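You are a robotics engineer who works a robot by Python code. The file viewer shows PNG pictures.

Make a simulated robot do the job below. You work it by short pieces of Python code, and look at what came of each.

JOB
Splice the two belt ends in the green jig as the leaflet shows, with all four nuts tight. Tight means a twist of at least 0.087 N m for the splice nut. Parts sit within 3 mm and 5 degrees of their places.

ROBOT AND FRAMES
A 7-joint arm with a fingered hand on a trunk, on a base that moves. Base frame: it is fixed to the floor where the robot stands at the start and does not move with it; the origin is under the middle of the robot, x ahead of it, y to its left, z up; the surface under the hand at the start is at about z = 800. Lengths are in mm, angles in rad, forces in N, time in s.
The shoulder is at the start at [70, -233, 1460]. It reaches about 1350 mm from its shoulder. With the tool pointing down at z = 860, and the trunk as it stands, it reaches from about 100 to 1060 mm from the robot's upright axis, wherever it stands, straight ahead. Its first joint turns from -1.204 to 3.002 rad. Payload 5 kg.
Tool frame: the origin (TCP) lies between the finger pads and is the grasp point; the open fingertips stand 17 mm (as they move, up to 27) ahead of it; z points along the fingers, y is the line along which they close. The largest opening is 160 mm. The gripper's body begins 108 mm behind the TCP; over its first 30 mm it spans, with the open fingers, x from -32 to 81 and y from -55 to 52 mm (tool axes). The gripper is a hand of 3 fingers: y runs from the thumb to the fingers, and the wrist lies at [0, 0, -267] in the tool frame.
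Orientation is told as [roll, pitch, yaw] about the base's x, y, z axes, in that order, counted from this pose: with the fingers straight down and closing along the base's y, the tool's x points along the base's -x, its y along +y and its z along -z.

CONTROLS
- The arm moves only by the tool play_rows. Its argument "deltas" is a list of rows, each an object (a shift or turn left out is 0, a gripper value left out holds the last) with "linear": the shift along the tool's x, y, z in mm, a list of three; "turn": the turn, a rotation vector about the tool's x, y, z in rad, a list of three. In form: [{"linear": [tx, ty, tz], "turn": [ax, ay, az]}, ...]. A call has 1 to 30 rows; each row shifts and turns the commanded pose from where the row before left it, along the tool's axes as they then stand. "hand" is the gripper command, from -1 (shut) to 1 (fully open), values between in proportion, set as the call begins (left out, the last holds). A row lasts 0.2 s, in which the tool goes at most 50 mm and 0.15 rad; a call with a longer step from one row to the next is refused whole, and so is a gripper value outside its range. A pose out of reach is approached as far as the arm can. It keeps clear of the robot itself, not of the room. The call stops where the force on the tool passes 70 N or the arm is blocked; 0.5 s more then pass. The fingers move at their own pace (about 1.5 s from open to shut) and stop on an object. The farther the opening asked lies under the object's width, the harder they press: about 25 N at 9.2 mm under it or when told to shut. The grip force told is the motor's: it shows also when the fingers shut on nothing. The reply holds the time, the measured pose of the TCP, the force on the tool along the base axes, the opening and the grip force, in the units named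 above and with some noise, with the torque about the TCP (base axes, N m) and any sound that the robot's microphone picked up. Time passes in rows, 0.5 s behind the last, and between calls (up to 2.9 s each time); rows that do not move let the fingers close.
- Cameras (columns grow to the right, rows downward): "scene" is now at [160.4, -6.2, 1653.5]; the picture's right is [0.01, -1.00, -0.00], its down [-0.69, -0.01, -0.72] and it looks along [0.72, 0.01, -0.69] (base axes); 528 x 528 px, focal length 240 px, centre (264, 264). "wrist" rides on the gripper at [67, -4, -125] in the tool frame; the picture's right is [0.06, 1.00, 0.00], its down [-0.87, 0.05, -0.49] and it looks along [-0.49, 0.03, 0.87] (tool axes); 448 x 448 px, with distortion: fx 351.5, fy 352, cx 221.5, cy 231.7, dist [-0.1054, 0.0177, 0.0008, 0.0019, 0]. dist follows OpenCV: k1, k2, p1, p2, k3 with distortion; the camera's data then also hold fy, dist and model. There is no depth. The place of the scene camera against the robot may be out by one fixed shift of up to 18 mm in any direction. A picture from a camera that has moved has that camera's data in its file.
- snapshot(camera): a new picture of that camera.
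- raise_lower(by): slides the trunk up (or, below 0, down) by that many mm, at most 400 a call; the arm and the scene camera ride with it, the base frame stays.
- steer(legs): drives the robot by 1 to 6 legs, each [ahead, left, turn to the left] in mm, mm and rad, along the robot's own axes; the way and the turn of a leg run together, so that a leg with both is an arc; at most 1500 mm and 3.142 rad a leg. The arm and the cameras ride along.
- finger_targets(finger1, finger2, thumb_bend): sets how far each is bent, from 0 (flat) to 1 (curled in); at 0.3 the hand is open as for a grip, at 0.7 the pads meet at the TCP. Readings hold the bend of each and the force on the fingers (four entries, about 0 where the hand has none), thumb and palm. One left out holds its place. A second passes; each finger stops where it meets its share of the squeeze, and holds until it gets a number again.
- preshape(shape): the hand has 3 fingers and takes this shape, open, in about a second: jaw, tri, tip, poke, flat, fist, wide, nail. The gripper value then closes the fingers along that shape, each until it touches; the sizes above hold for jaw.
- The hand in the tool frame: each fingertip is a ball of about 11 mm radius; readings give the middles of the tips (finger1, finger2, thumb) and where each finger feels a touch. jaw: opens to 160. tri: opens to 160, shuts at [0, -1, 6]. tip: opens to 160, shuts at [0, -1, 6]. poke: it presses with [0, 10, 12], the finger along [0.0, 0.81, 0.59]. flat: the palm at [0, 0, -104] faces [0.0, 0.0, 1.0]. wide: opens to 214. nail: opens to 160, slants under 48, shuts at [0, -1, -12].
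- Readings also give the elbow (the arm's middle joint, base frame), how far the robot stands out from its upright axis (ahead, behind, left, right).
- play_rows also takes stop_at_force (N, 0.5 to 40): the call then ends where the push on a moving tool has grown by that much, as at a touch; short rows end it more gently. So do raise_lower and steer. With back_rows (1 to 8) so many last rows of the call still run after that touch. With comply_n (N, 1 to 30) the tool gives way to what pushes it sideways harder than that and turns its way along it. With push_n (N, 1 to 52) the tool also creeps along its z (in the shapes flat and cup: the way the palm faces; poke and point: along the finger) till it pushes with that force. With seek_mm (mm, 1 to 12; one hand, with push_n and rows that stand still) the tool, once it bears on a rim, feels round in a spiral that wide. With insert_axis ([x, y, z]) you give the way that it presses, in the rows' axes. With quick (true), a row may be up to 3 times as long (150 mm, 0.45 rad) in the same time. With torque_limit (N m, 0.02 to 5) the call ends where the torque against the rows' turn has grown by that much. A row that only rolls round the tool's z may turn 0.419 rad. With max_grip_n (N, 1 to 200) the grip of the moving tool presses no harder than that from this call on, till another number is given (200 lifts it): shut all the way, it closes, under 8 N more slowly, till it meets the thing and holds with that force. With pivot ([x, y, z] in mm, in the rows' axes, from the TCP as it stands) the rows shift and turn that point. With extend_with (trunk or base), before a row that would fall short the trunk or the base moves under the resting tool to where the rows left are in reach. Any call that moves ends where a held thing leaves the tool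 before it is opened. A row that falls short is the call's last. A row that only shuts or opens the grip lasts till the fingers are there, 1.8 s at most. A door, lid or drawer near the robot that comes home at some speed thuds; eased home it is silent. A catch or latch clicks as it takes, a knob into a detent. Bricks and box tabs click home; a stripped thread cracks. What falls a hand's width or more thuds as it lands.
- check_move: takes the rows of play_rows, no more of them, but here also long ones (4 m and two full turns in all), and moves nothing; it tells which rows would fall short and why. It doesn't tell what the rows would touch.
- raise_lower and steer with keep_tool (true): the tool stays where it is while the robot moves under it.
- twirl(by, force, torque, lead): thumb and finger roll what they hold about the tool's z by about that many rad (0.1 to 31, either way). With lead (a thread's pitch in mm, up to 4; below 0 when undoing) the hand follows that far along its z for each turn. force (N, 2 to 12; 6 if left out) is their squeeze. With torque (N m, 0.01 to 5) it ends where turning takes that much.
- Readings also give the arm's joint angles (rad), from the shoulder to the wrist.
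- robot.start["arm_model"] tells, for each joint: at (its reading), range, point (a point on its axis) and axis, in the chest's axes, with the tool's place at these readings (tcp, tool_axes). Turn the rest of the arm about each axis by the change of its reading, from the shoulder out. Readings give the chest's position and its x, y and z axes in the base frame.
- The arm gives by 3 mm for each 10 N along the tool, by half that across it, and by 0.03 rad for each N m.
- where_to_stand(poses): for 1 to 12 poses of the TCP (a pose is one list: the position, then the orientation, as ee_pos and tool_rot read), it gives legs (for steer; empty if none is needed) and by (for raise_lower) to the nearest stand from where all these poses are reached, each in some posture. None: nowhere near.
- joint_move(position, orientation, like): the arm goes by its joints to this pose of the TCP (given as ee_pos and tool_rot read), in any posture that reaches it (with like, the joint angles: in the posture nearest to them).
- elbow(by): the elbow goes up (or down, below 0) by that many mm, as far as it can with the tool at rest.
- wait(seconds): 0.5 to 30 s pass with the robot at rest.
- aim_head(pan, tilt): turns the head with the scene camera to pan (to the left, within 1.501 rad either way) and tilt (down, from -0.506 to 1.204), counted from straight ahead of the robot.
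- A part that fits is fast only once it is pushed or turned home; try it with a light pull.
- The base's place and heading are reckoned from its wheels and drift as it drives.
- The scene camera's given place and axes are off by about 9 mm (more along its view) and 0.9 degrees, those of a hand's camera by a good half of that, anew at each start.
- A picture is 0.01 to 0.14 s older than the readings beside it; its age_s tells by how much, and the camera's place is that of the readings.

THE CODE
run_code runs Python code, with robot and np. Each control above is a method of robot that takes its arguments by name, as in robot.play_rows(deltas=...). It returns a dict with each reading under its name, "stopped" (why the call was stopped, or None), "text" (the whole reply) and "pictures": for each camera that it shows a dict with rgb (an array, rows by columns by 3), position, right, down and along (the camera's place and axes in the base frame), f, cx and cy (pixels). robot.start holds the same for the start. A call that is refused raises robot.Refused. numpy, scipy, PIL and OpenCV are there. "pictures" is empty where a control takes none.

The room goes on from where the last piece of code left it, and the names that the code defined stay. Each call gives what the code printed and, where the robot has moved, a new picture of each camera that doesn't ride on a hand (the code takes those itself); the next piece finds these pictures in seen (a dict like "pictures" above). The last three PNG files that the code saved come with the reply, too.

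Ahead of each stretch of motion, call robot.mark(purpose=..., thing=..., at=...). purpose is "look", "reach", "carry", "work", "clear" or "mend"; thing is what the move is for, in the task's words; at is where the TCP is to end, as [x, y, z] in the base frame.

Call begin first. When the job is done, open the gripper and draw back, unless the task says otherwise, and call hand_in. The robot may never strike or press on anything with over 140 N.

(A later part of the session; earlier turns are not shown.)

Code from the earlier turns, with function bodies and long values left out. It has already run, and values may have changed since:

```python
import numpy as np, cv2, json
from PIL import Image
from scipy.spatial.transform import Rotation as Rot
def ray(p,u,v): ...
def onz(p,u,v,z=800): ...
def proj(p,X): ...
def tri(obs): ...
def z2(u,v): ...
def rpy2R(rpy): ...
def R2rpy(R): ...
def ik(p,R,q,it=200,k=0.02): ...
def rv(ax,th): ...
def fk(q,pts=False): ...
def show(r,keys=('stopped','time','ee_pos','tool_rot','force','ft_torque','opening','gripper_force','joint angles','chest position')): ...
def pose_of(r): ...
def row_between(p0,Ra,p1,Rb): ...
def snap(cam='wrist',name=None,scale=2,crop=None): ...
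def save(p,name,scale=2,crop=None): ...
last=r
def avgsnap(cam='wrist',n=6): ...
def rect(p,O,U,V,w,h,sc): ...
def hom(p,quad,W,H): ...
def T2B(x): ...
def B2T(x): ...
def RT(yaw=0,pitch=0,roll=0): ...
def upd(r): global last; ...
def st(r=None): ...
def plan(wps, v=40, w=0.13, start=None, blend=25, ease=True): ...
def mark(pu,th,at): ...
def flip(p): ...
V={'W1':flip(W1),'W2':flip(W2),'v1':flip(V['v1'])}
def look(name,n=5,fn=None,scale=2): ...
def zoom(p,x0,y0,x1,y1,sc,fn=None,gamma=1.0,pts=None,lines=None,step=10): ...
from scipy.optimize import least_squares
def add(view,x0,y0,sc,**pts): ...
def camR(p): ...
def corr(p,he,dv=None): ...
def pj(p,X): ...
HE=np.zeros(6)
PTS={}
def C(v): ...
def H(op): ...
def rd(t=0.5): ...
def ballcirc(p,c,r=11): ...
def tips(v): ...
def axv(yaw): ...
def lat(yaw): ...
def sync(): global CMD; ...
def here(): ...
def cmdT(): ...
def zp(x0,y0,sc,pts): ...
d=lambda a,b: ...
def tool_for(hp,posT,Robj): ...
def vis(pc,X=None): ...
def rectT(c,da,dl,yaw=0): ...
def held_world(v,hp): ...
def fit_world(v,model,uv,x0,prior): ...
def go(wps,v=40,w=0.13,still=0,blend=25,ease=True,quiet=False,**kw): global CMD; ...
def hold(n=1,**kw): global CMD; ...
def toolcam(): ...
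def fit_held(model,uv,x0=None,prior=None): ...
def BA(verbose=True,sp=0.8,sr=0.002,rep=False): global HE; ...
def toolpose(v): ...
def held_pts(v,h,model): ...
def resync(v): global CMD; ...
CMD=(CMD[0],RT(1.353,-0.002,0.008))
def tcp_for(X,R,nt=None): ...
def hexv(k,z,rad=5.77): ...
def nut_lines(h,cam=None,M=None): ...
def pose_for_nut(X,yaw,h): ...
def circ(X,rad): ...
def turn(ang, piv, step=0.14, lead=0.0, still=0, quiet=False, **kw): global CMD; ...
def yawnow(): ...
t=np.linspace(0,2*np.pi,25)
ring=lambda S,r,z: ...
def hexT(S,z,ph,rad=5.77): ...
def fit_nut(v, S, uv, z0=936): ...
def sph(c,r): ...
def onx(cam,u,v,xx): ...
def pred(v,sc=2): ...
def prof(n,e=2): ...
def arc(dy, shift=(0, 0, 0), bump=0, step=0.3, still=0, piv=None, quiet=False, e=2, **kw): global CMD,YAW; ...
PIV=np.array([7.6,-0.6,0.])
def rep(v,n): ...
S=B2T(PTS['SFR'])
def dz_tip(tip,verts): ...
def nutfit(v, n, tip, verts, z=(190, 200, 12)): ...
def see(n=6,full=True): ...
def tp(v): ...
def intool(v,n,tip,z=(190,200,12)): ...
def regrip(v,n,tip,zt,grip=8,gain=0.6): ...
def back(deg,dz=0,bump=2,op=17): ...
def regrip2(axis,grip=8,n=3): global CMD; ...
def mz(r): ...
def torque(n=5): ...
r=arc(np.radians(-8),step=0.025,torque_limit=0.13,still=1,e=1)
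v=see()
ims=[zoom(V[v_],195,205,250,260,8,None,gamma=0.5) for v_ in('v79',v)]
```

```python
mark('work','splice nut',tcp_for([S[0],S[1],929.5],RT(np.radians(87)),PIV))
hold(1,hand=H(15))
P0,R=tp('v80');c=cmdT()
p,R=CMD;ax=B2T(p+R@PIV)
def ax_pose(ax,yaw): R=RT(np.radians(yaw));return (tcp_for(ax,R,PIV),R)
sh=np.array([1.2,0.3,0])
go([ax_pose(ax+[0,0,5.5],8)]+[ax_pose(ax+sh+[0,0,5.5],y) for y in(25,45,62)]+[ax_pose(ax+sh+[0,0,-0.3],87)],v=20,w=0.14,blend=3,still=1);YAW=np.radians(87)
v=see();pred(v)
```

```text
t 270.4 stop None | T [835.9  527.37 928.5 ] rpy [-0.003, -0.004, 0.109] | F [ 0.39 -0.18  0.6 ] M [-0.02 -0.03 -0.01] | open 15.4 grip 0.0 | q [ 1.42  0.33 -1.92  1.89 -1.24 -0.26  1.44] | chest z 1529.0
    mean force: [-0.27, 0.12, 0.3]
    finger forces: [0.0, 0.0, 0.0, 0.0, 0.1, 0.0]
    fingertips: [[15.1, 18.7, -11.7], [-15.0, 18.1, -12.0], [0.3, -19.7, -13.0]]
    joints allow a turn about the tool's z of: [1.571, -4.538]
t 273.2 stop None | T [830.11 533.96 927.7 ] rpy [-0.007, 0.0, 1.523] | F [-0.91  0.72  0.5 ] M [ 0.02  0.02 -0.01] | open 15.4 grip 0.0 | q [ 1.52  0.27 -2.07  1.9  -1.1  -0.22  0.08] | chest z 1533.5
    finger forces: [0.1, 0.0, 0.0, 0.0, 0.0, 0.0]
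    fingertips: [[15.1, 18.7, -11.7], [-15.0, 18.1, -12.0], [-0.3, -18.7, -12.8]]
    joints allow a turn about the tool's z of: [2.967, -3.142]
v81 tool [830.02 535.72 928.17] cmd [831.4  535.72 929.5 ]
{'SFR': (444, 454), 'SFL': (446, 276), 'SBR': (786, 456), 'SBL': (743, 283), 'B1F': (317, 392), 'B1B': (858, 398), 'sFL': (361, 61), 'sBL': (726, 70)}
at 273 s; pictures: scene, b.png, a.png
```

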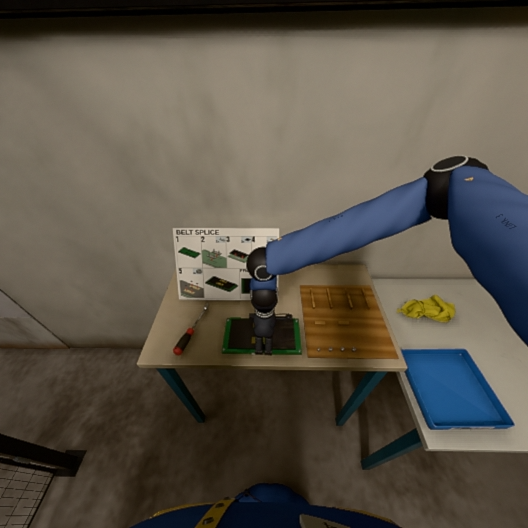

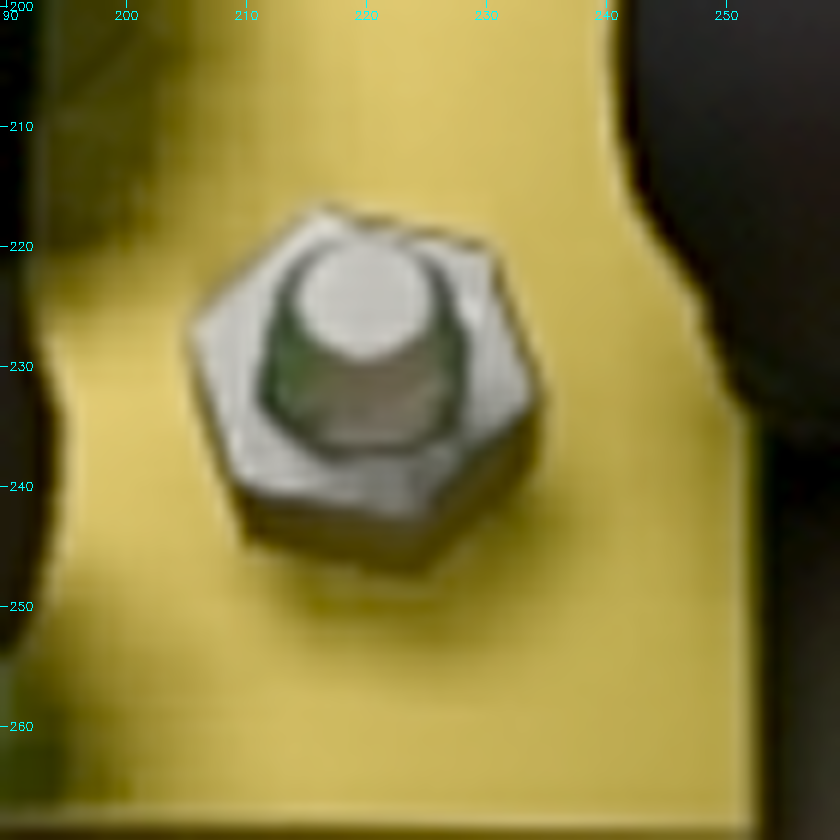

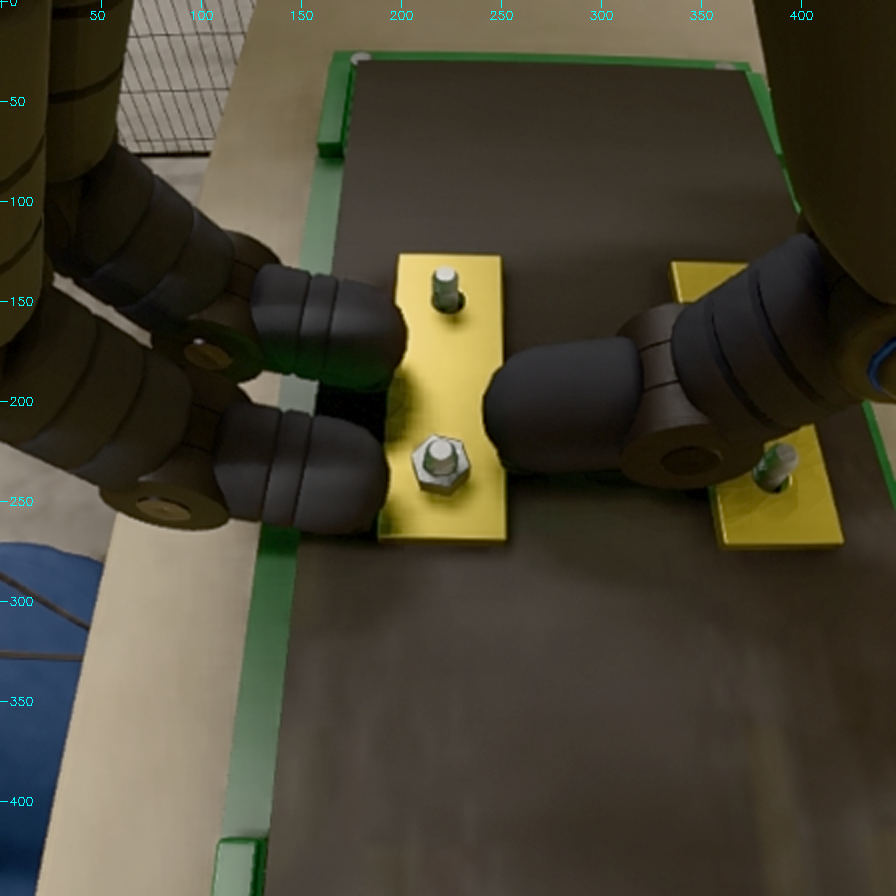

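```python
add('v81',0,0,2,SFL=(445,273),SBR=(785,454),sFL=(360,59));add('v81',190,200,12,SFR=(363,298))
BA(verbose=('S',),rep=('v81',));rep('v81','SFR')
nutfit('v81','SFR',(363,298),[(322,205),(495,248),(542,397),(420,522),(237,492),(186,331)])
print(intool('v81','SFR',(363,298)))
c=C('v81');print([B2T(onz(c,*q,928.2)) for q in zp(0,0,2,[(398,255),(500,257),(506,538),(379,537)])])
```

```text
v25 dv [ 0.03 -0.25 -0.3 ] [ 0.1 -1.2 -1.3] [('B1F', [1.0, 0.1])]
v29 dv [ 0.31 -0.77  0.66] [-0.5 -0.3  0.4] [('B1F', [0.9, -0.4]), ('SBR', [1.0, 0.0])]
v31 dv [ 0.11  0.38 -0.11] [0.1 1.1 0.1] [('SFL', [-0.9, 0.4])]
v59 dv [-0.53  0.22  0.06] [-0.2  0.3  0.7] [('B1F', [-0.3, -0.9])]
v60 dv [0.13 0.14 0.37] [-0.3 -0.7  3. ] [('SBR', [1.1, -0.2])]
v62 dv [-0.45 -0.05 -0.18] [-0.8 -1.6  1.7] [('B1B', [-1.1, 0.0]), ('SFL', [-0.9, -0.1])]
v64 dv [-0.31 -1.1   0.23] [-1.7  2.   3.3] [('B1F', [-0.2, -1.0]), ('SBR', [0.1, 1.4])]
v66 dv [-0.58 -0.18  0.28] [-2.   1.8 -1.3] [('SFL', [0.5, -1.7])]
v69 dv [ 0.96  0.17 -0.48] [-2.3 -0.9 -2.2] [('B1F', [1.0, 0.2])]
v72 dv [-0.79 -0.96 -0.88] [1.6 0.1 1.4] [('B1F', [0.6, 1.9])]
v73 dv [ 0.73  0.9  -0.98] [ 2.8  0.3 -0.4] [('B1F', [1.6, 0.1])]
v81 dv [ 0.57 -0.37 -0.77] [ 1.  -0.9  2. ] []
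HE [1.92 0.84 1.15] [-4.95  2.22  1.27]
SBL [894.17 570.08 937.64]; SBR [894.17 528.2  937.74]; SFL [830.31 569.63 938.12]; SFR [830.42 527.97 937.62]
tool [830.57 535.48 927.46] [-0.007, 0.001, 1.522] cmd [831.4  535.72 929.5 ] SFR in tool [  7.52  -0.29 -10.15]
v81 nut top 933.21 (tip-4.41) flats 17.7
(array([  7.25,  -0.09, -10.15]), np.float64(927.4622370811935))
[array([819.33, 583.82, 928.2 ]), array([843.04, 583.67, 928.2 ]), array([842.56, 514.96, 928.2 ]), array([819.22, 514.82, 928.2 ])]
at 273 s; pictures: none, as the robot has not moved
```

```python
mark('work','splice nut',tcp_for([S[0],S[1],928.6],RT(np.radians(65)),PIV))
p,R=CMD;regrip2(B2T(p+R@PIV)+[0,0,1.0],grip=26,n=5)
print(mz(last))
r=arc(np.radians(-20),step=0.03,torque_limit=0.14,still=1,e=1);print('Mz',mz(r))
torque(3)
v=see()
ims=[zoom(V[v_],195,205,250,260,8,None,gamma=0.5) for v_ in('v81',v)]
Image.fromarray(np.hstack(ims)).save('b.png')
```

```text
grip [15.4, 0.0, 0.0, 0.0, 21.0, 0.1] [[9.6, 5.2, -0.8], None, [4.1, -5.2, -1.6]] [2.72 0.17 1.2 ]
0.023865560418655014
t 280.3 stop None | T [833.04 533.56 929.9 ] rpy [-0.002, 0.004, 1.177] | F [ 2.7  -0.37  2.2 ] M [-0.03 -0.    0.22] | open 0.0 grip 24.7 | q [ 1.51  0.28 -2.04  1.9  -1.13 -0.21  0.41] | chest z 1525.4
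    finger forces: [22.1, 0.0, 0.0, 0.0, 28.6, 0.0]
    fingertips: [[14.7, 12.7, -9.9], [-14.9, 1.3, -16.1], [0.5, -11.5, -12.7]]
    touch: [[8.4, 6.1, 0.5], -, [4.9, -5.6, -1.7]]
    joints allow a turn about the tool's z of: [2.618, -3.491]
    yaw 67.0 axis cmd [831.6 528.1 930.5]
Mz 0.19952262095191553
Mz about nut [0.144, 0.115, 0.117] mean 0.125 F [2.82 0.07 2.4 ] M [-0.046, 0.008, 0.15] [21.6, 0.0, 0.0, 0.0, 28.0, 0.0] [[9.7, 6.4, -0.8], None, [5.4, -5.6, -2.3]]
v82 tool [833.03 534.09 930.02] cmd [834.02 535.33 930.5 ]
at 282 s; pictures: scene, a.png, b.png
```

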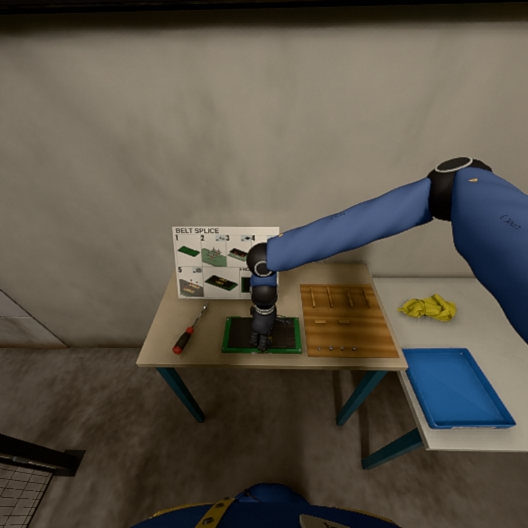

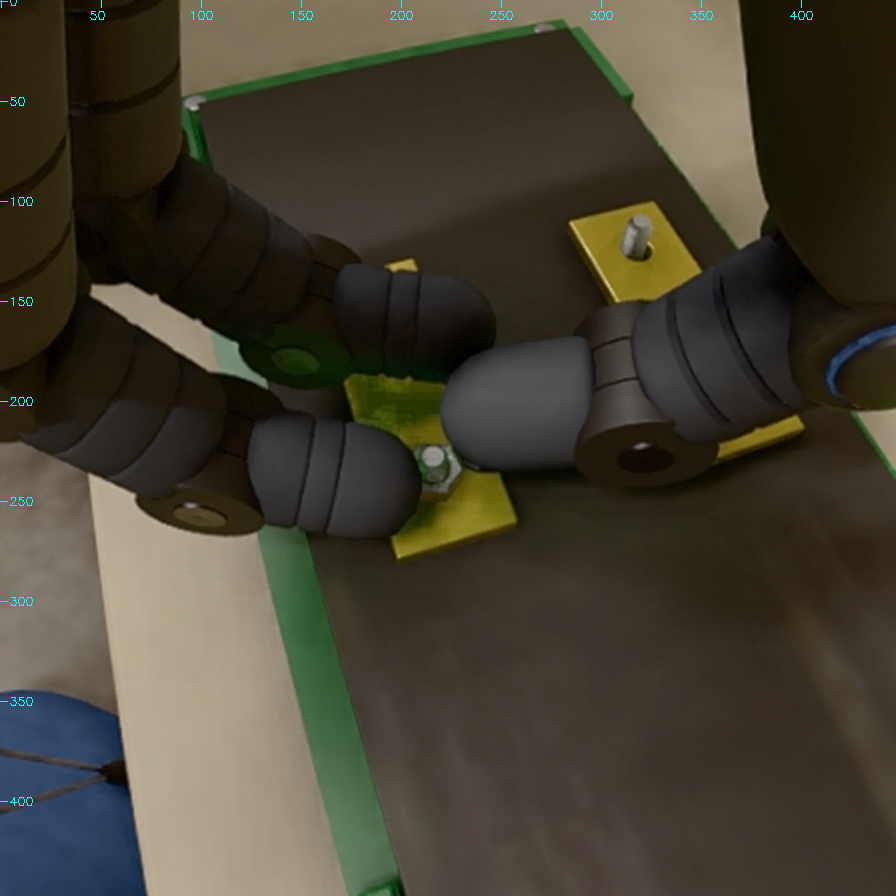

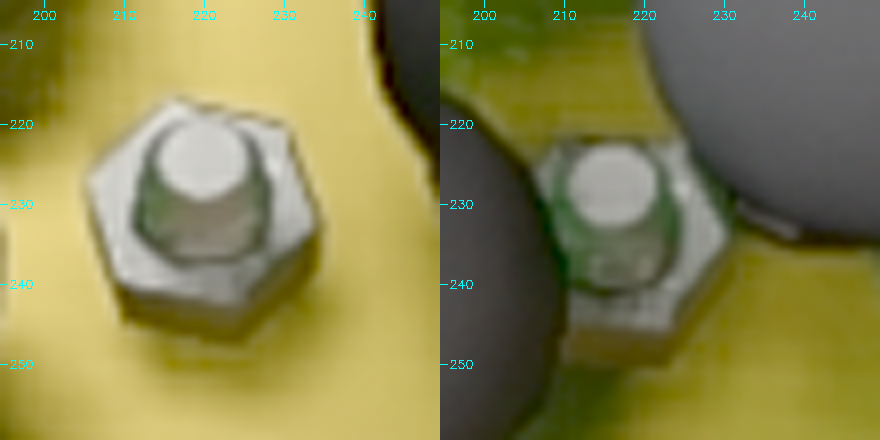

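```python
print({k:B2T(PTS[k]) for k in('n2','n3','n4')})
mark('clear','splice nut',cmdT()+np.array([0,0,20]))
hold(1,hand=H(17),max_grip_n=7)
p,R=CMD;ax=B2T(p+R@PIV)
N=B2T(PTS['n2'])
mark('reach','splice nut',ax_pose([N[0],N[1],916.7],126)[0])
go([ax_pose(ax+[0,0,32],67),ax_pose([N[0],N[1]+15,962],122),ax_pose([N[0],N[1],932],126)],v=45,w=0.14,blend=22,still=1);YAW=np.radians(126)
v=see()
c=corr(V[v],HE);q=pj(c,PTS['n2'][None])[0];print(q)
zoom(V[v],190,215,260,285,12,'b.png',gamma=0.7,lines=[pj(c,hexT(N,N[2],0))])
```

```text
{'n2': array([808.84, 308.71, 920.25]), 'n3': array([809.09, 268.96, 919.97]), 'n4': array([809.45, 229.08, 920.05])}
t 283.3 stop None | T [832.37 534.49 928.9 ] rpy [-0.001, 0.003, 1.172] | F [-0.54 -0.84 -0.5 ] M [-0.02 -0.02  0.  ] | open 17.0 grip 0.1 | q [ 1.51  0.28 -2.04  1.9  -1.13 -0.21  0.42] | chest z 1525.4
    mean force: [0.9, -0.18, 0.71]
    finger forces: [0.1, 0.0, 0.1, 0.1, 0.1, 0.0]
    fingertips: [[15.1, 19.3, -11.1], [-14.0, 18.4, -11.7], [-0.1, -21.2, -13.3]]
    joints allow a turn about the tool's z of: [2.618, -3.491]
t 285.8 stop None | T [802.21 312.85 931.8 ] rpy [0.004, 0.002, 2.2] | F [-0.05 -0.44 -0.1 ] M [0.02 0.04 0.01] | open 17.5 grip 0.1 | q [ 1.58  0.67 -2.18  2.09 -1.03 -0.29 -0.86] | chest z 1533.0
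    finger forces: [0.0, 0.1, 0.1, 0.1, 0.0, 0.0]
    fingertips: [[15.6, 18.8, -12.5], [-14.9, 18.5, -11.6], [-0.1, -21.2, -13.3]]
    joints allow a turn about the tool's z of: [3.84, -2.094]
v83 tool [802.92 313.68 931.94] cmd [803.89 314.51 932.  ]
[224.81 249.52]
at 286 s; pictures: scene, a.png, b.png
```

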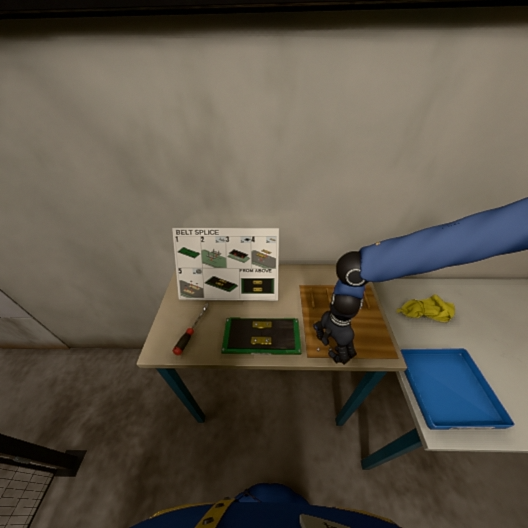

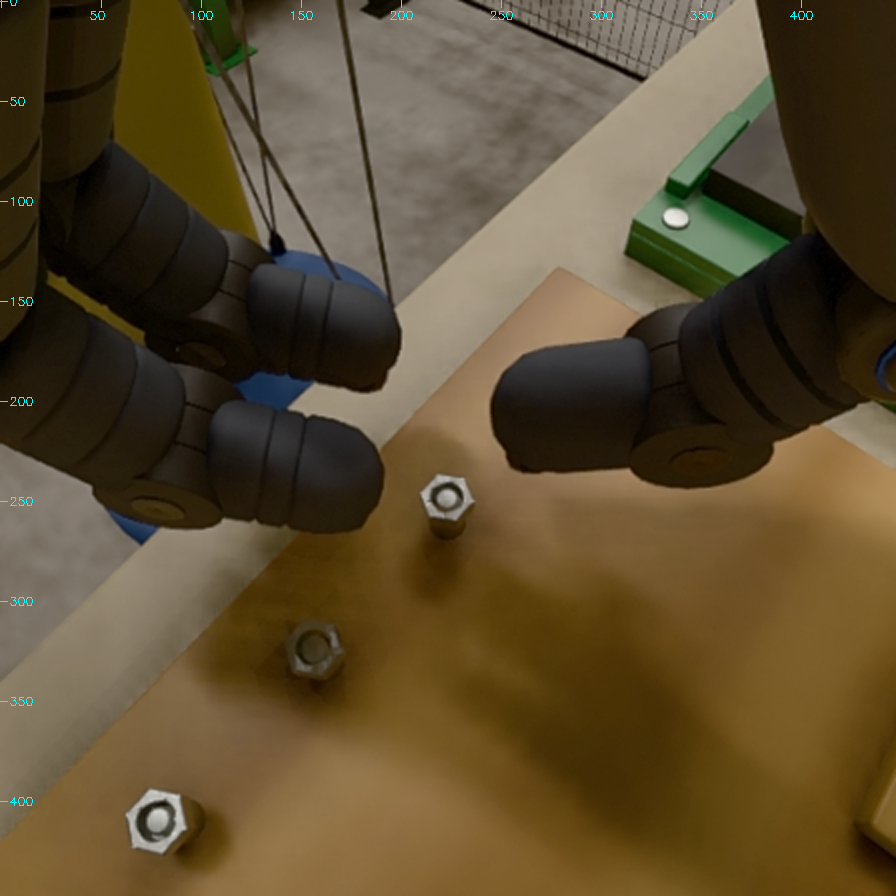

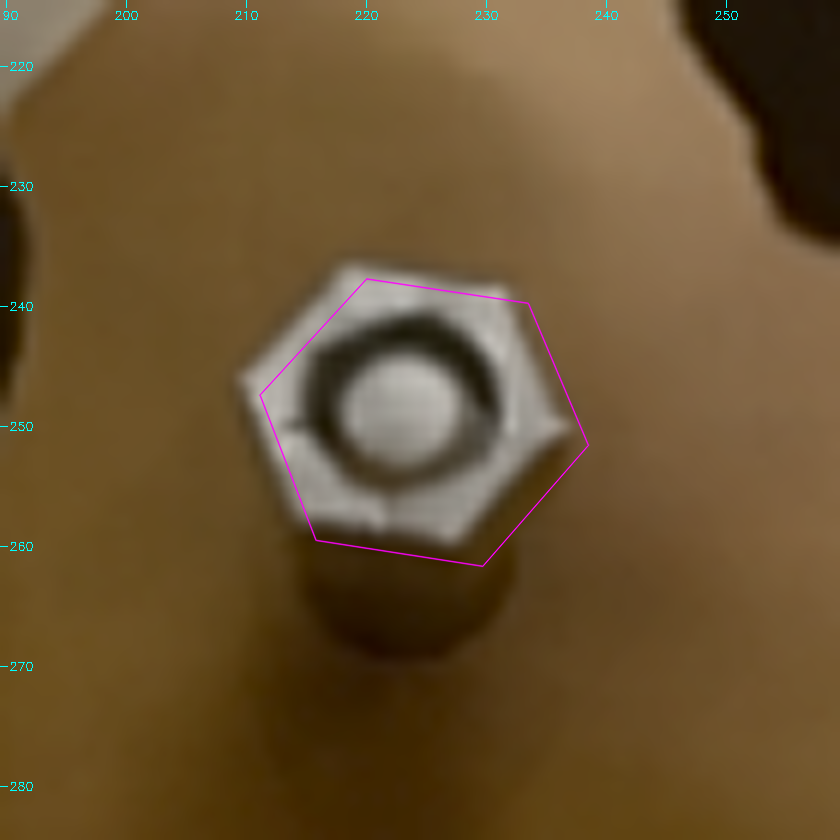

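```python
add('v83',190,215,12,n2=(403,402));add('v83',0,0,2,n3=(315,649),n4=(157,821),sF=(676,217),bdFL=(559,267))
import io,contextlib
def ba(v,pre=('S',)):
    s=io.StringIO()
    with contextlib.redirect_stdout(s): BA(verbose=pre,rep=(v,))
    print('\n'.join(l for l in s.getvalue().split('\n') if l.startswith(v+' ') or not l.startswith(('v','HE'))))
ba('v83',('n',));rep('v83','n2')
P0,R=toolpose('v83');err=B2T(P0)-cmdT();print('err',err)
N=B2T(PTS['n2'])
tg=ax_pose(np.array([N[0],N[1],916.6])-err*0.7,126)
mark('reach','splice nut',tg[0])
go(tg,v=25,still=1)
v=see()
```

```text
v83 dv [ 0.65  0.07 -0.16] [ 0.3 -0.  -0.2] []
n1 [808.5  348.62 920.14]; n2 [808.78 308.7  920.33]; n3 [809.1  268.94 919.93]; n4 [809.32 229.07 920.1 ]

tool [803.57 313.79 931.79] [0.004, 0.004, 2.2] cmd [803.89 314.51 932.  ] n2 in tool [ 7.14 -1.25 11.48]
err [-0.31 -0.71 -0.21]
t 286.4 stop None | T [803.01 311.87 915.  ] rpy [0.005, 0.003, 2.198] | F [ 1.19  0.24 -0.2 ] M [ 0.02 -0.02 -0.02] | open 17.5 grip 0.0 | q [ 1.55  0.67 -2.19  2.07 -1.02 -0.3  -0.87] | chest z 1532.5
    finger forces: [0.0, 0.0, 0.1, 0.0, 0.0, 0.0]
    fingertips: [[15.6, 18.8, -12.5], [-14.9, 18.5, -11.6], [-0.1, -21.2, -13.3]]
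    joints allow a turn about the tool's z of: [4.014, -2.094]
v84 tool [803.79 313.98 915.52] cmd [804.05 314.99 916.75]
at 286 s; pictures: scene, b.png, a.png
```

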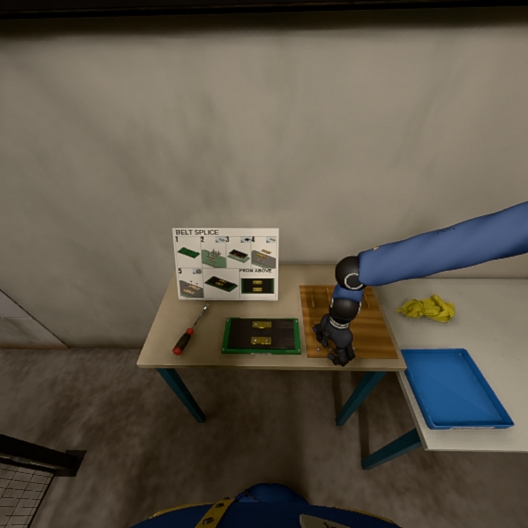

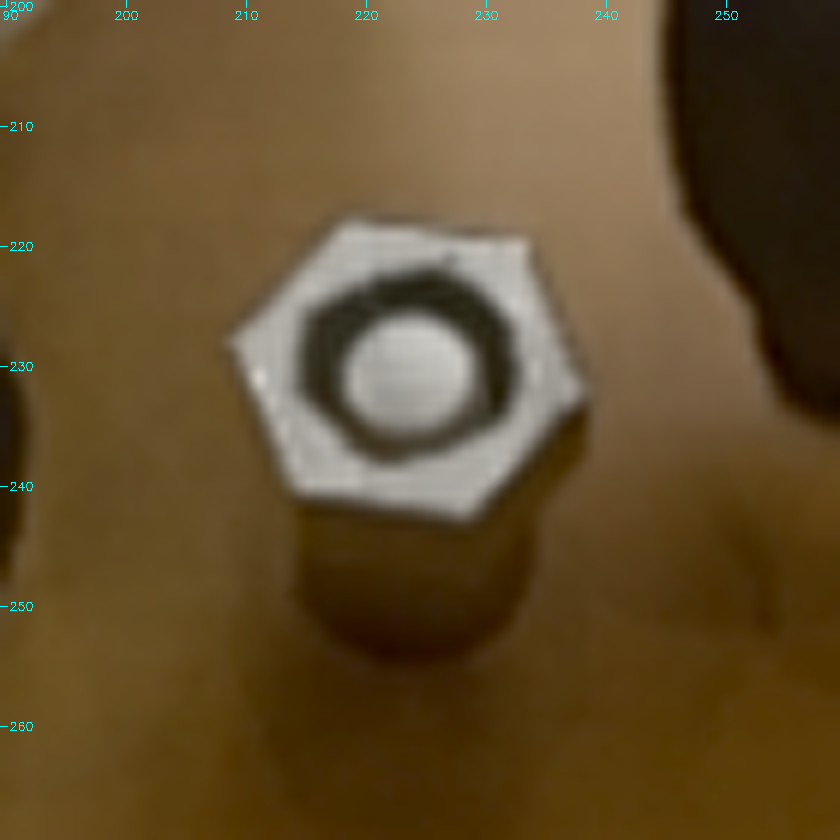

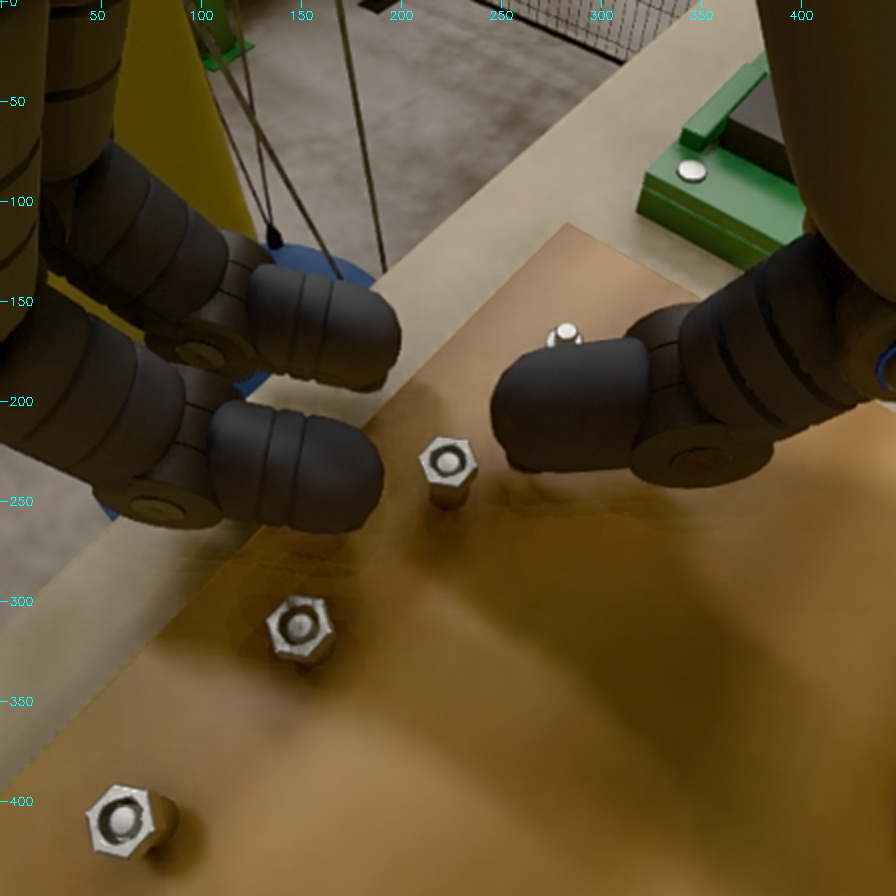

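```python
add('v84',190,200,12,n2=(411,366));add('v84',0,0,2,n3=(300,627),n4=(122,820),sF=(692,170),bdFL=(568,223))
ba('v84',('n',));rep('v84','n2')
P0,R=toolpose('v84');x=R.T@(PTS['n2']-P0)
p,Rc=CMD;d=np.array([x[0]-7.6,x[1]+0.6,x[2]+4.0])*np.array([0.8,0.6,1]);print(d)
mark('reach','splice nut',B2T(p+Rc@d))
go((B2T(p+Rc@d),Rc),v=10,quiet=True,hand=H(13),ease=False)
hold(1,hand=-1,max_grip_n=7)
hold(2)
v=see()
```

```text
v84 dv [-0.11 -0.43  0.09] [-1.1  0.4  1.8] []
n1 [808.5  348.65 920.1 ]; n2 [808.77 308.73 920.34]; n3 [809.12 268.93 919.92]; n4 [809.28 229.15 920.04]

tool [803.54 313.34 915.58] [0.005, 0.004, 2.197] cmd [804.05 314.99 916.75] n2 in tool [ 6.82 -1.52 -4.74]
[-0.63 -0.55 -0.74]
t 288.4 stop None | T [802.4  315.49 916.3 ] rpy [0.003, 0.003, 2.198] | F [-0.81  1.3  -0.7 ] M [-0.01 -0.01  0.  ] | open 1.5 grip 6.2 | q [ 1.55  0.67 -2.18  2.07 -1.02 -0.3  -0.87] | chest z 1532.5
    mean force: [-0.14, -0.08, 0.21]
    finger forces: [4.2, 0.0, 0.0, 0.0, 4.2, 0.0]
    fingertips: [[14.9, 11.3, -10.9], [-14.9, 8.2, -13.0], [0.1, -13.2, -13.9]]
    touch: [[9.1, 4.7, -2.3], -, [7.3, -4.9, -2.8]]
    joints allow a turn about the tool's z of: [4.014, -2.094]
t 288.9 stop None | T [802.4  315.49 916.4 ] rpy [0.003, 0.003, 2.198] | F [ 0.78  0.19 -0.7 ] M [-0.01  0.02 -0.02] | open 1.0 grip 6.8 | q [ 1.55  0.67 -2.18  2.07 -1.02 -0.3  -0.87] | chest z 1532.5
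    mean force: [0.26, -0.35, 0.07]
    finger forces: [4.2, 0.1, 0.1, 0.1, 4.1, 0.0]
    fingertips: [[14.9, 11.3, -10.9], [-14.6, 7.4, -13.9], [0.1, -13.2, -13.9]]
    touch: [[9.5, 4.5, -1.1], -, [7.3, -4.8, -1.6]]
    joints allow a turn about the tool's z of: [4.014, -2.094]
v85 tool [803.16 314.3  917.48] cmd [804.12 315.82 917.49]
at 289 s; pictures: scene, b.png, a.png
```

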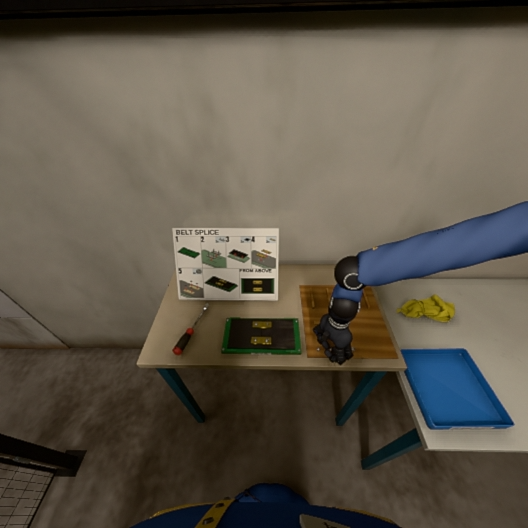

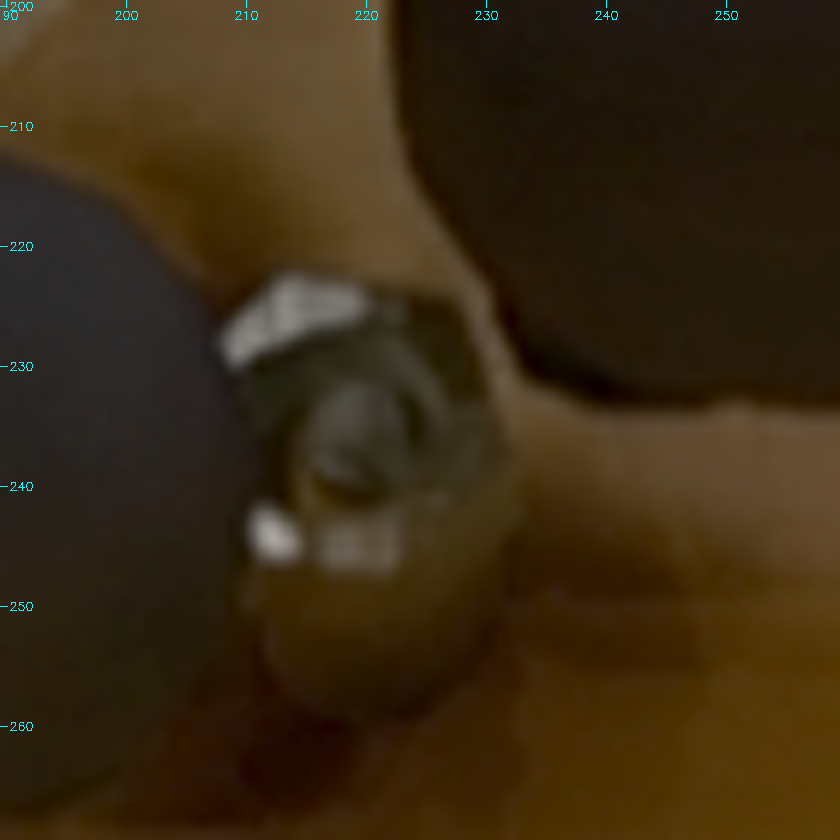

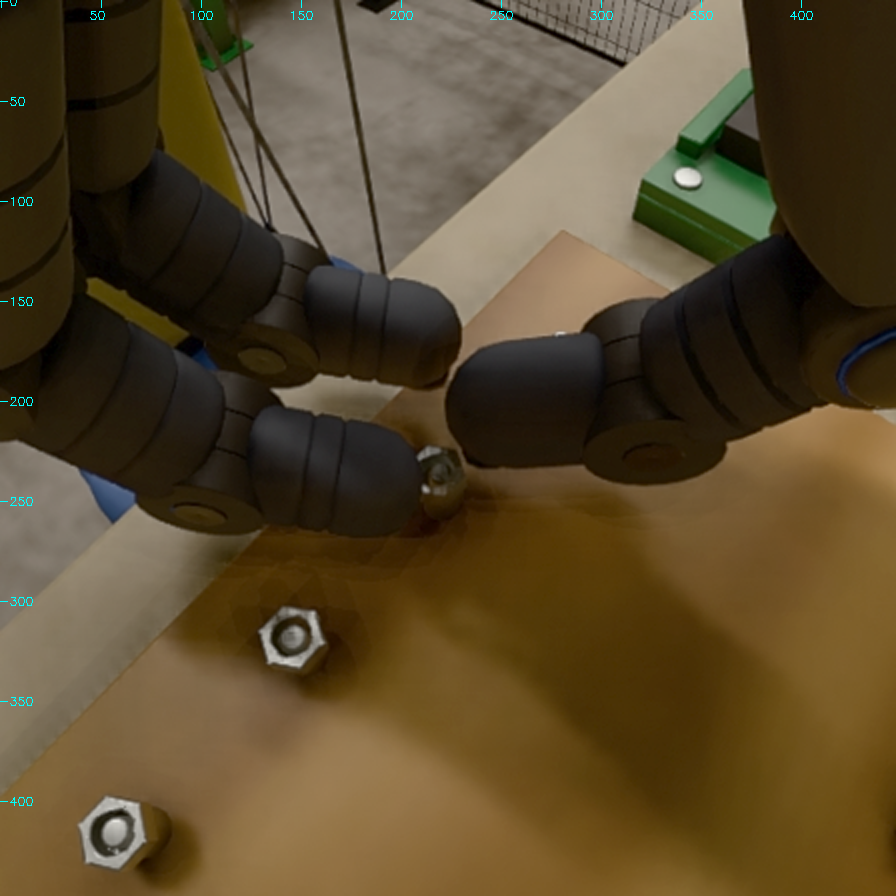

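```python
p,R=CMD;ax=B2T(p+R@PIV);S=B2T(PTS['SBL']);SN='SBL'
mark('carry','splice nut',ax_pose([S[0],S[1],933.5],246)[0])
r=go([ax_pose(ax+[0,0,10],126)],v=12,quiet=True,max_grip_n=8)
r=go([ax_pose(ax+[0,0,48],128),ax_pose([S[0]-6,S[1]-15,968],240),ax_pose([S[0],S[1],945.5],246)],v=40,w=0.14,blend=20,still=1);YAW=np.radians(246)
v=see();pred(v)
c=corr(V[v],HE);zoom(V[v],190,205,260,275,12,'b.png',gamma=0.55,pts=pj(c,PTS[SN][None]))
```

```text
t 293.9 stop None | T [889.27 561.88 943.7 ] rpy [0.006, -0.003, -1.992] | F [-0.69 -0.15  0.2 ] M [-0.05 -0.02  0.02] | open 0.0 grip 7.8 | q [ 1.66  0.15 -2.23  1.78 -0.93 -0.05 -2.7 ] | chest z 1540.9
    finger forces: [5.7, 0.0, 0.1, 0.0, 5.6, 0.0]
    fingertips: [[15.2, 11.6, -11.1], [-14.5, 5.6, -14.0], [0.1, -12.6, -12.1]]
    touch: [[9.3, 5.1, -1.0], -, [7.0, -5.2, -0.9]]
    joints allow a turn about the tool's z of: [5.76, -0.349]
v86 tool [888.86 563.26 943.42] cmd [891.63 562.88 945.5 ]
{'SFR': (616, 259), 'SFL': (705, 392), 'SBR': (368, 333), 'SBL': (430, 491), 'B1F': (738, 327), 'B1B': (286, 477), 'sF': (525, 67), 'sB': (192, 148)}
at 294 s; pictures: scene, a.png, b.png
```

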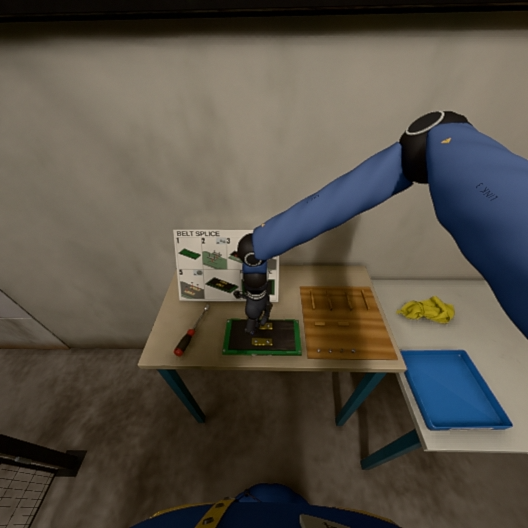

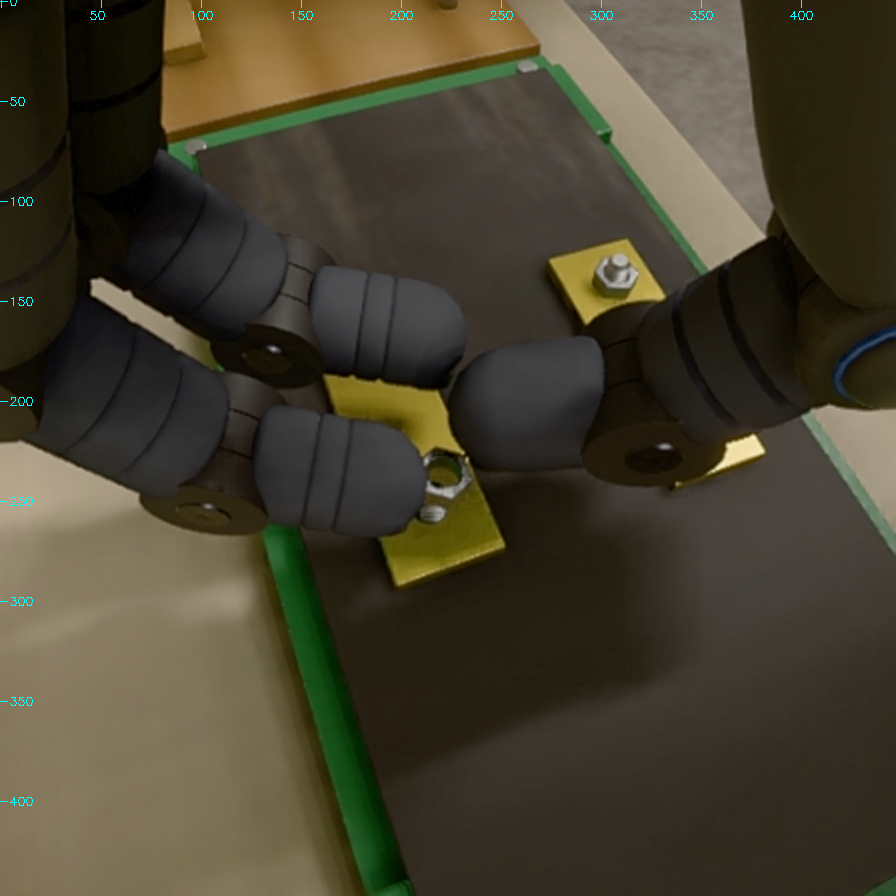

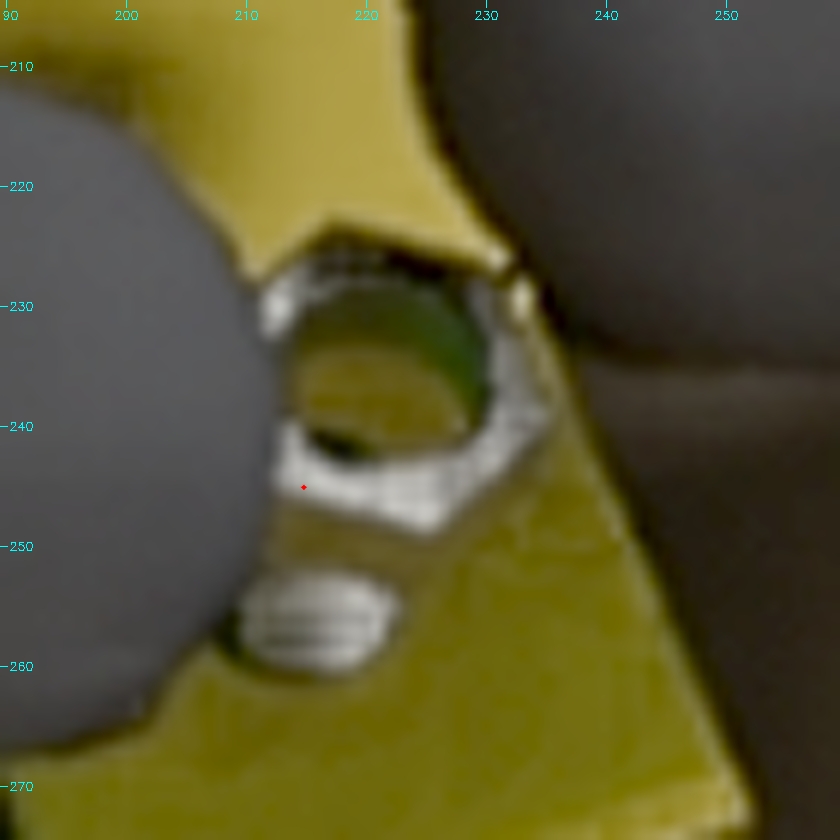

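```python
add('v86',0,0,2,SFR=(619,260),sF=(527,67),sB=(195,147))
ba('v86');rep('v86','SBL')
tc=toolcam();c=C('v86')
def ringtool(h,z,r=3.2): return Rot.from_rotvec(h[3:]).apply(np.stack([r*np.cos(t),r*np.sin(t),z+0*t],1))+h[:3]
def fit_in_hand(verts,top=(),botm=(),z=(190,205,12),h0=(8,0,-1.2,0,0,0.15)):
    uv=np.array(zp(*z,verts));ut=np.array(zp(*z,top)).reshape(-1,2);ub=np.array(zp(*z,botm)).reshape(-1,2)
    tt=np.linspace(0,2*np.pi,240)
    def f(h):
        Rr=Rot.from_rotvec(h[3:]);q=pj(tc,Rr.apply([hexv(k,-2.5,5.65) for k in range(6)])+h[:3])
        d=uv[:,None]-q[None];i=np.argmin((d**2).sum(2),1);e=[d[np.arange(len(uv)),i].ravel()/0.4]
        for u,zz in((ut,-2.5),(ub,2.5)):
            if len(u):
                q=pj(tc,Rr.apply(np.stack([3.25*np.cos(tt),3.25*np.sin(tt),zz+0*tt],1))+h[:3]);cc=q.mean(0)
                ang=np.arctan2(*(q-cc).T[::-1]);o=np.argsort(ang);rr=np.linalg.norm(q-cc,axis=1)
                e.append((np.linalg.norm(u-cc,axis=1)-np.interp(np.arctan2(*(u-cc).T[::-1]),ang[o],rr[o],period=2*np.pi))/0.4)
        e.append([(h[2]-h0[2])/0.4,h[3]/0.2,h[4]/0.2]);return np.concatenate(e)
    so=least_squares(f,h0,x_scale=[1,1,1,.1,.1,.1]);h=so.x;b=Rot.from_rotvec(h[3:]).apply([0,0,2.5])+h[:3]
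    print('nut',h[:3],'rot deg',np.degrees(h[3:]),'bottom',b,'rms',np.sqrt(np.mean(so.fun**2))*.4);return h,b
h2,b2=fit_in_hand([(333,219),(549,413),(430,534)],top=[(492,370),(470,435),(400,460),(330,450),(380,277),(440,290)],botm=[(300,362),(365,340),(425,355),(465,410)])
S=B2T(PTS['SBL'])
zoom(V['v86'],190,205,260,275,12,'b.png',gamma=0.55,lines=nut_lines(h2)+[pj(c,ring(S,3,928.2)),pj(c,ring(S,1.9,S[2]))])
```

```text
v86 dv [ 0.53 -0.27  0.08] [0.5 0.1 1. ] []
SBL [894.16 570.09 937.64]; SBR [894.16 528.2  937.73]; SFL [830.29 569.64 938.12]; SFR [830.4  527.97 937.61]

tool [889.44 563.03 943.47] [0.005, -0.002, -1.991] cmd [891.63 562.88 945.5 ] SBL in tool [8.39 1.4  5.82]
nut [ 8.38 -0.45 -1.12] rot deg [-5.37 -1.28 10.22] bottom [ 8.3  -0.22  1.37] rms 0.3130785635102595
at 294 s; pictures: b.png
```

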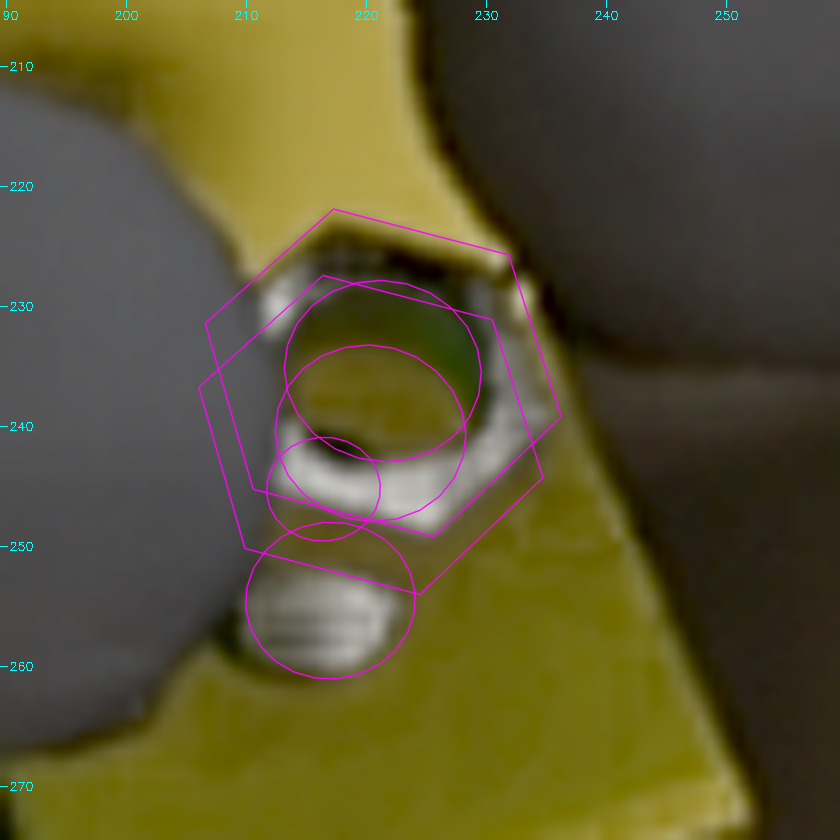

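```python
p,R=CMD
mark('carry','splice nut',B2T(p+R@np.array([0.1,1.9,9.5])))
go([(B2T(p+R@np.array([0.1,1.9,1.5])),R),(B2T(p+R@np.array([0.1,1.9,3.4])),R)],v=8,blend=0.8,still=1)
v=see();pred(v)
c=corr(V[v],HE);zoom(V[v],190,205,260,275,12,'b.png',gamma=0.55,pts=pj(tc,np.array([b2,b2+[0,0,1]])))
```

```text
t 294.5 stop None | T [891.9 561.7 941.6] rpy [0.007, -0.001, -1.993] | F [ 0.68 -0.39  0.  ] M [-0.01  0.02 -0.03] | open 0.0 grip 7.9 | q [ 1.65  0.15 -2.23  1.77 -0.92 -0.05 -2.7 ] | chest z 1540.8
    finger forces: [5.6, 0.1, 0.0, 0.0, 5.5, 0.0]
    fingertips: [[15.2, 11.6, -11.1], [-14.5, 5.6, -14.0], [0.1, -12.6, -12.1]]
    touch: [[9.5, 4.2, -1.1], -, [6.8, -4.7, -1.0]]
    joints allow a turn about the tool's z of: [5.934, -0.349]
v87 tool [891.1  564.41 941.38] cmd [893.41 562.2  942.1 ]
{'SFR': (623, 247), 'SFL': (714, 379), 'SBR': (374, 321), 'SBL': (439, 478), 'B1F': (745, 315), 'B1B': (293, 466), 'sF': (529, 58), 'sB': (196, 139)}
at 294 s; pictures: scene, a.png, b.png
```

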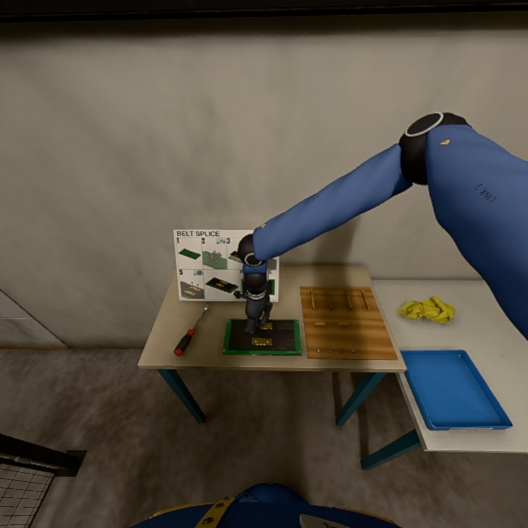

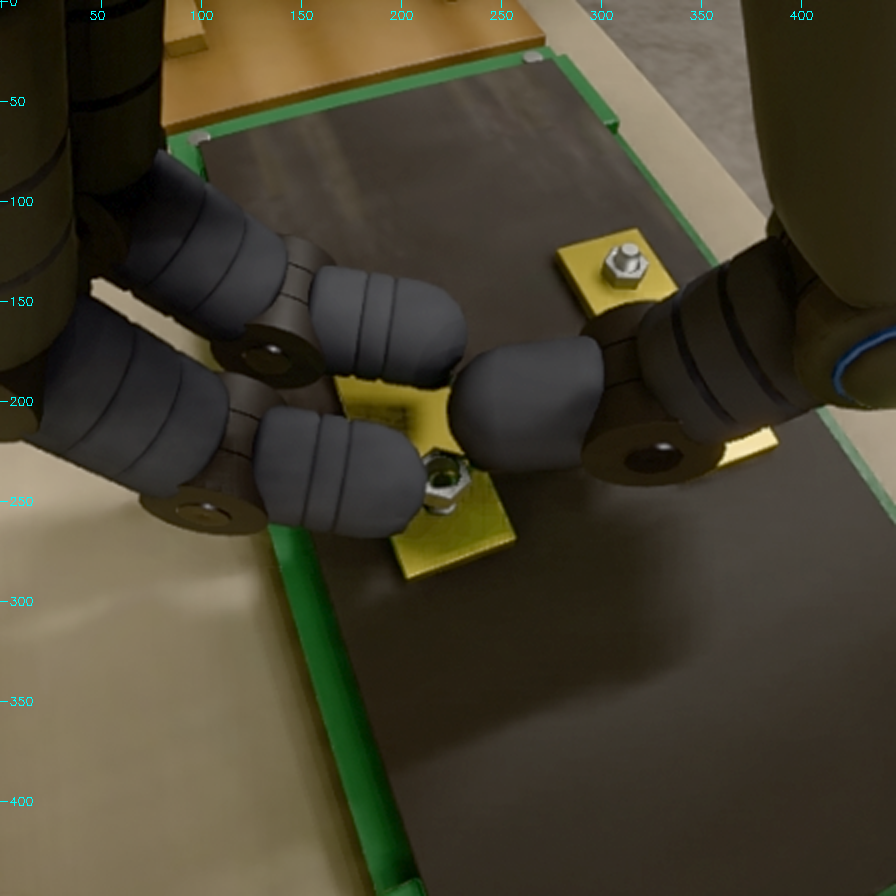

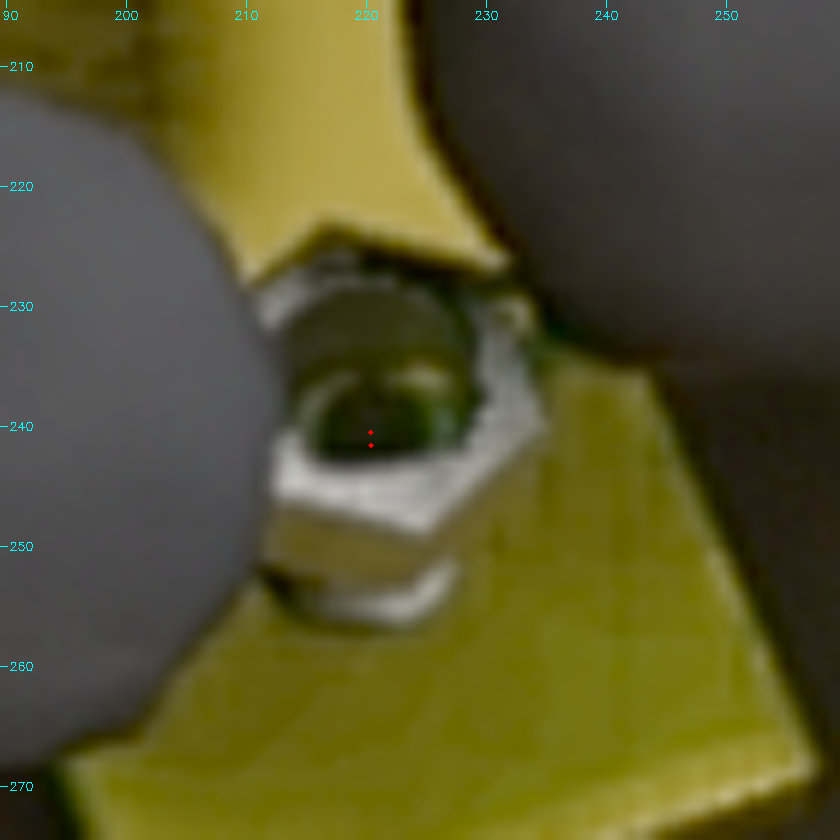

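```python
add('v87',0,0,2,SFR=(629,249),sF=(532,57),sB=(199,138))
ba('v87');rep('v87','SBL')
c=C('v87');S=B2T(PTS['SBL'])
zoom(V['v87'],190,205,260,275,12,'b.png',gamma=0.4,lines=[pj(c,ring(S,3,928.2)),pj(c,ring(S,1.9,S[2]))])
```

```text
v87 dv [ 0.73 -1.08 -0.17] [ 1.2 -0.3  0.8] []
SBL [894.14 570.15 937.63]; SBR [894.14 528.24 937.73]; SFL [830.24 569.68 938.11]; SFR [830.35 528.   937.59]

tool [891.91 563.45 941.12] [0.007, 0.001, -1.994] cmd [893.41 562.2  942.1 ] SBL in tool [ 7.02 -0.75  3.49]
at 294 s; pictures: b.png
```

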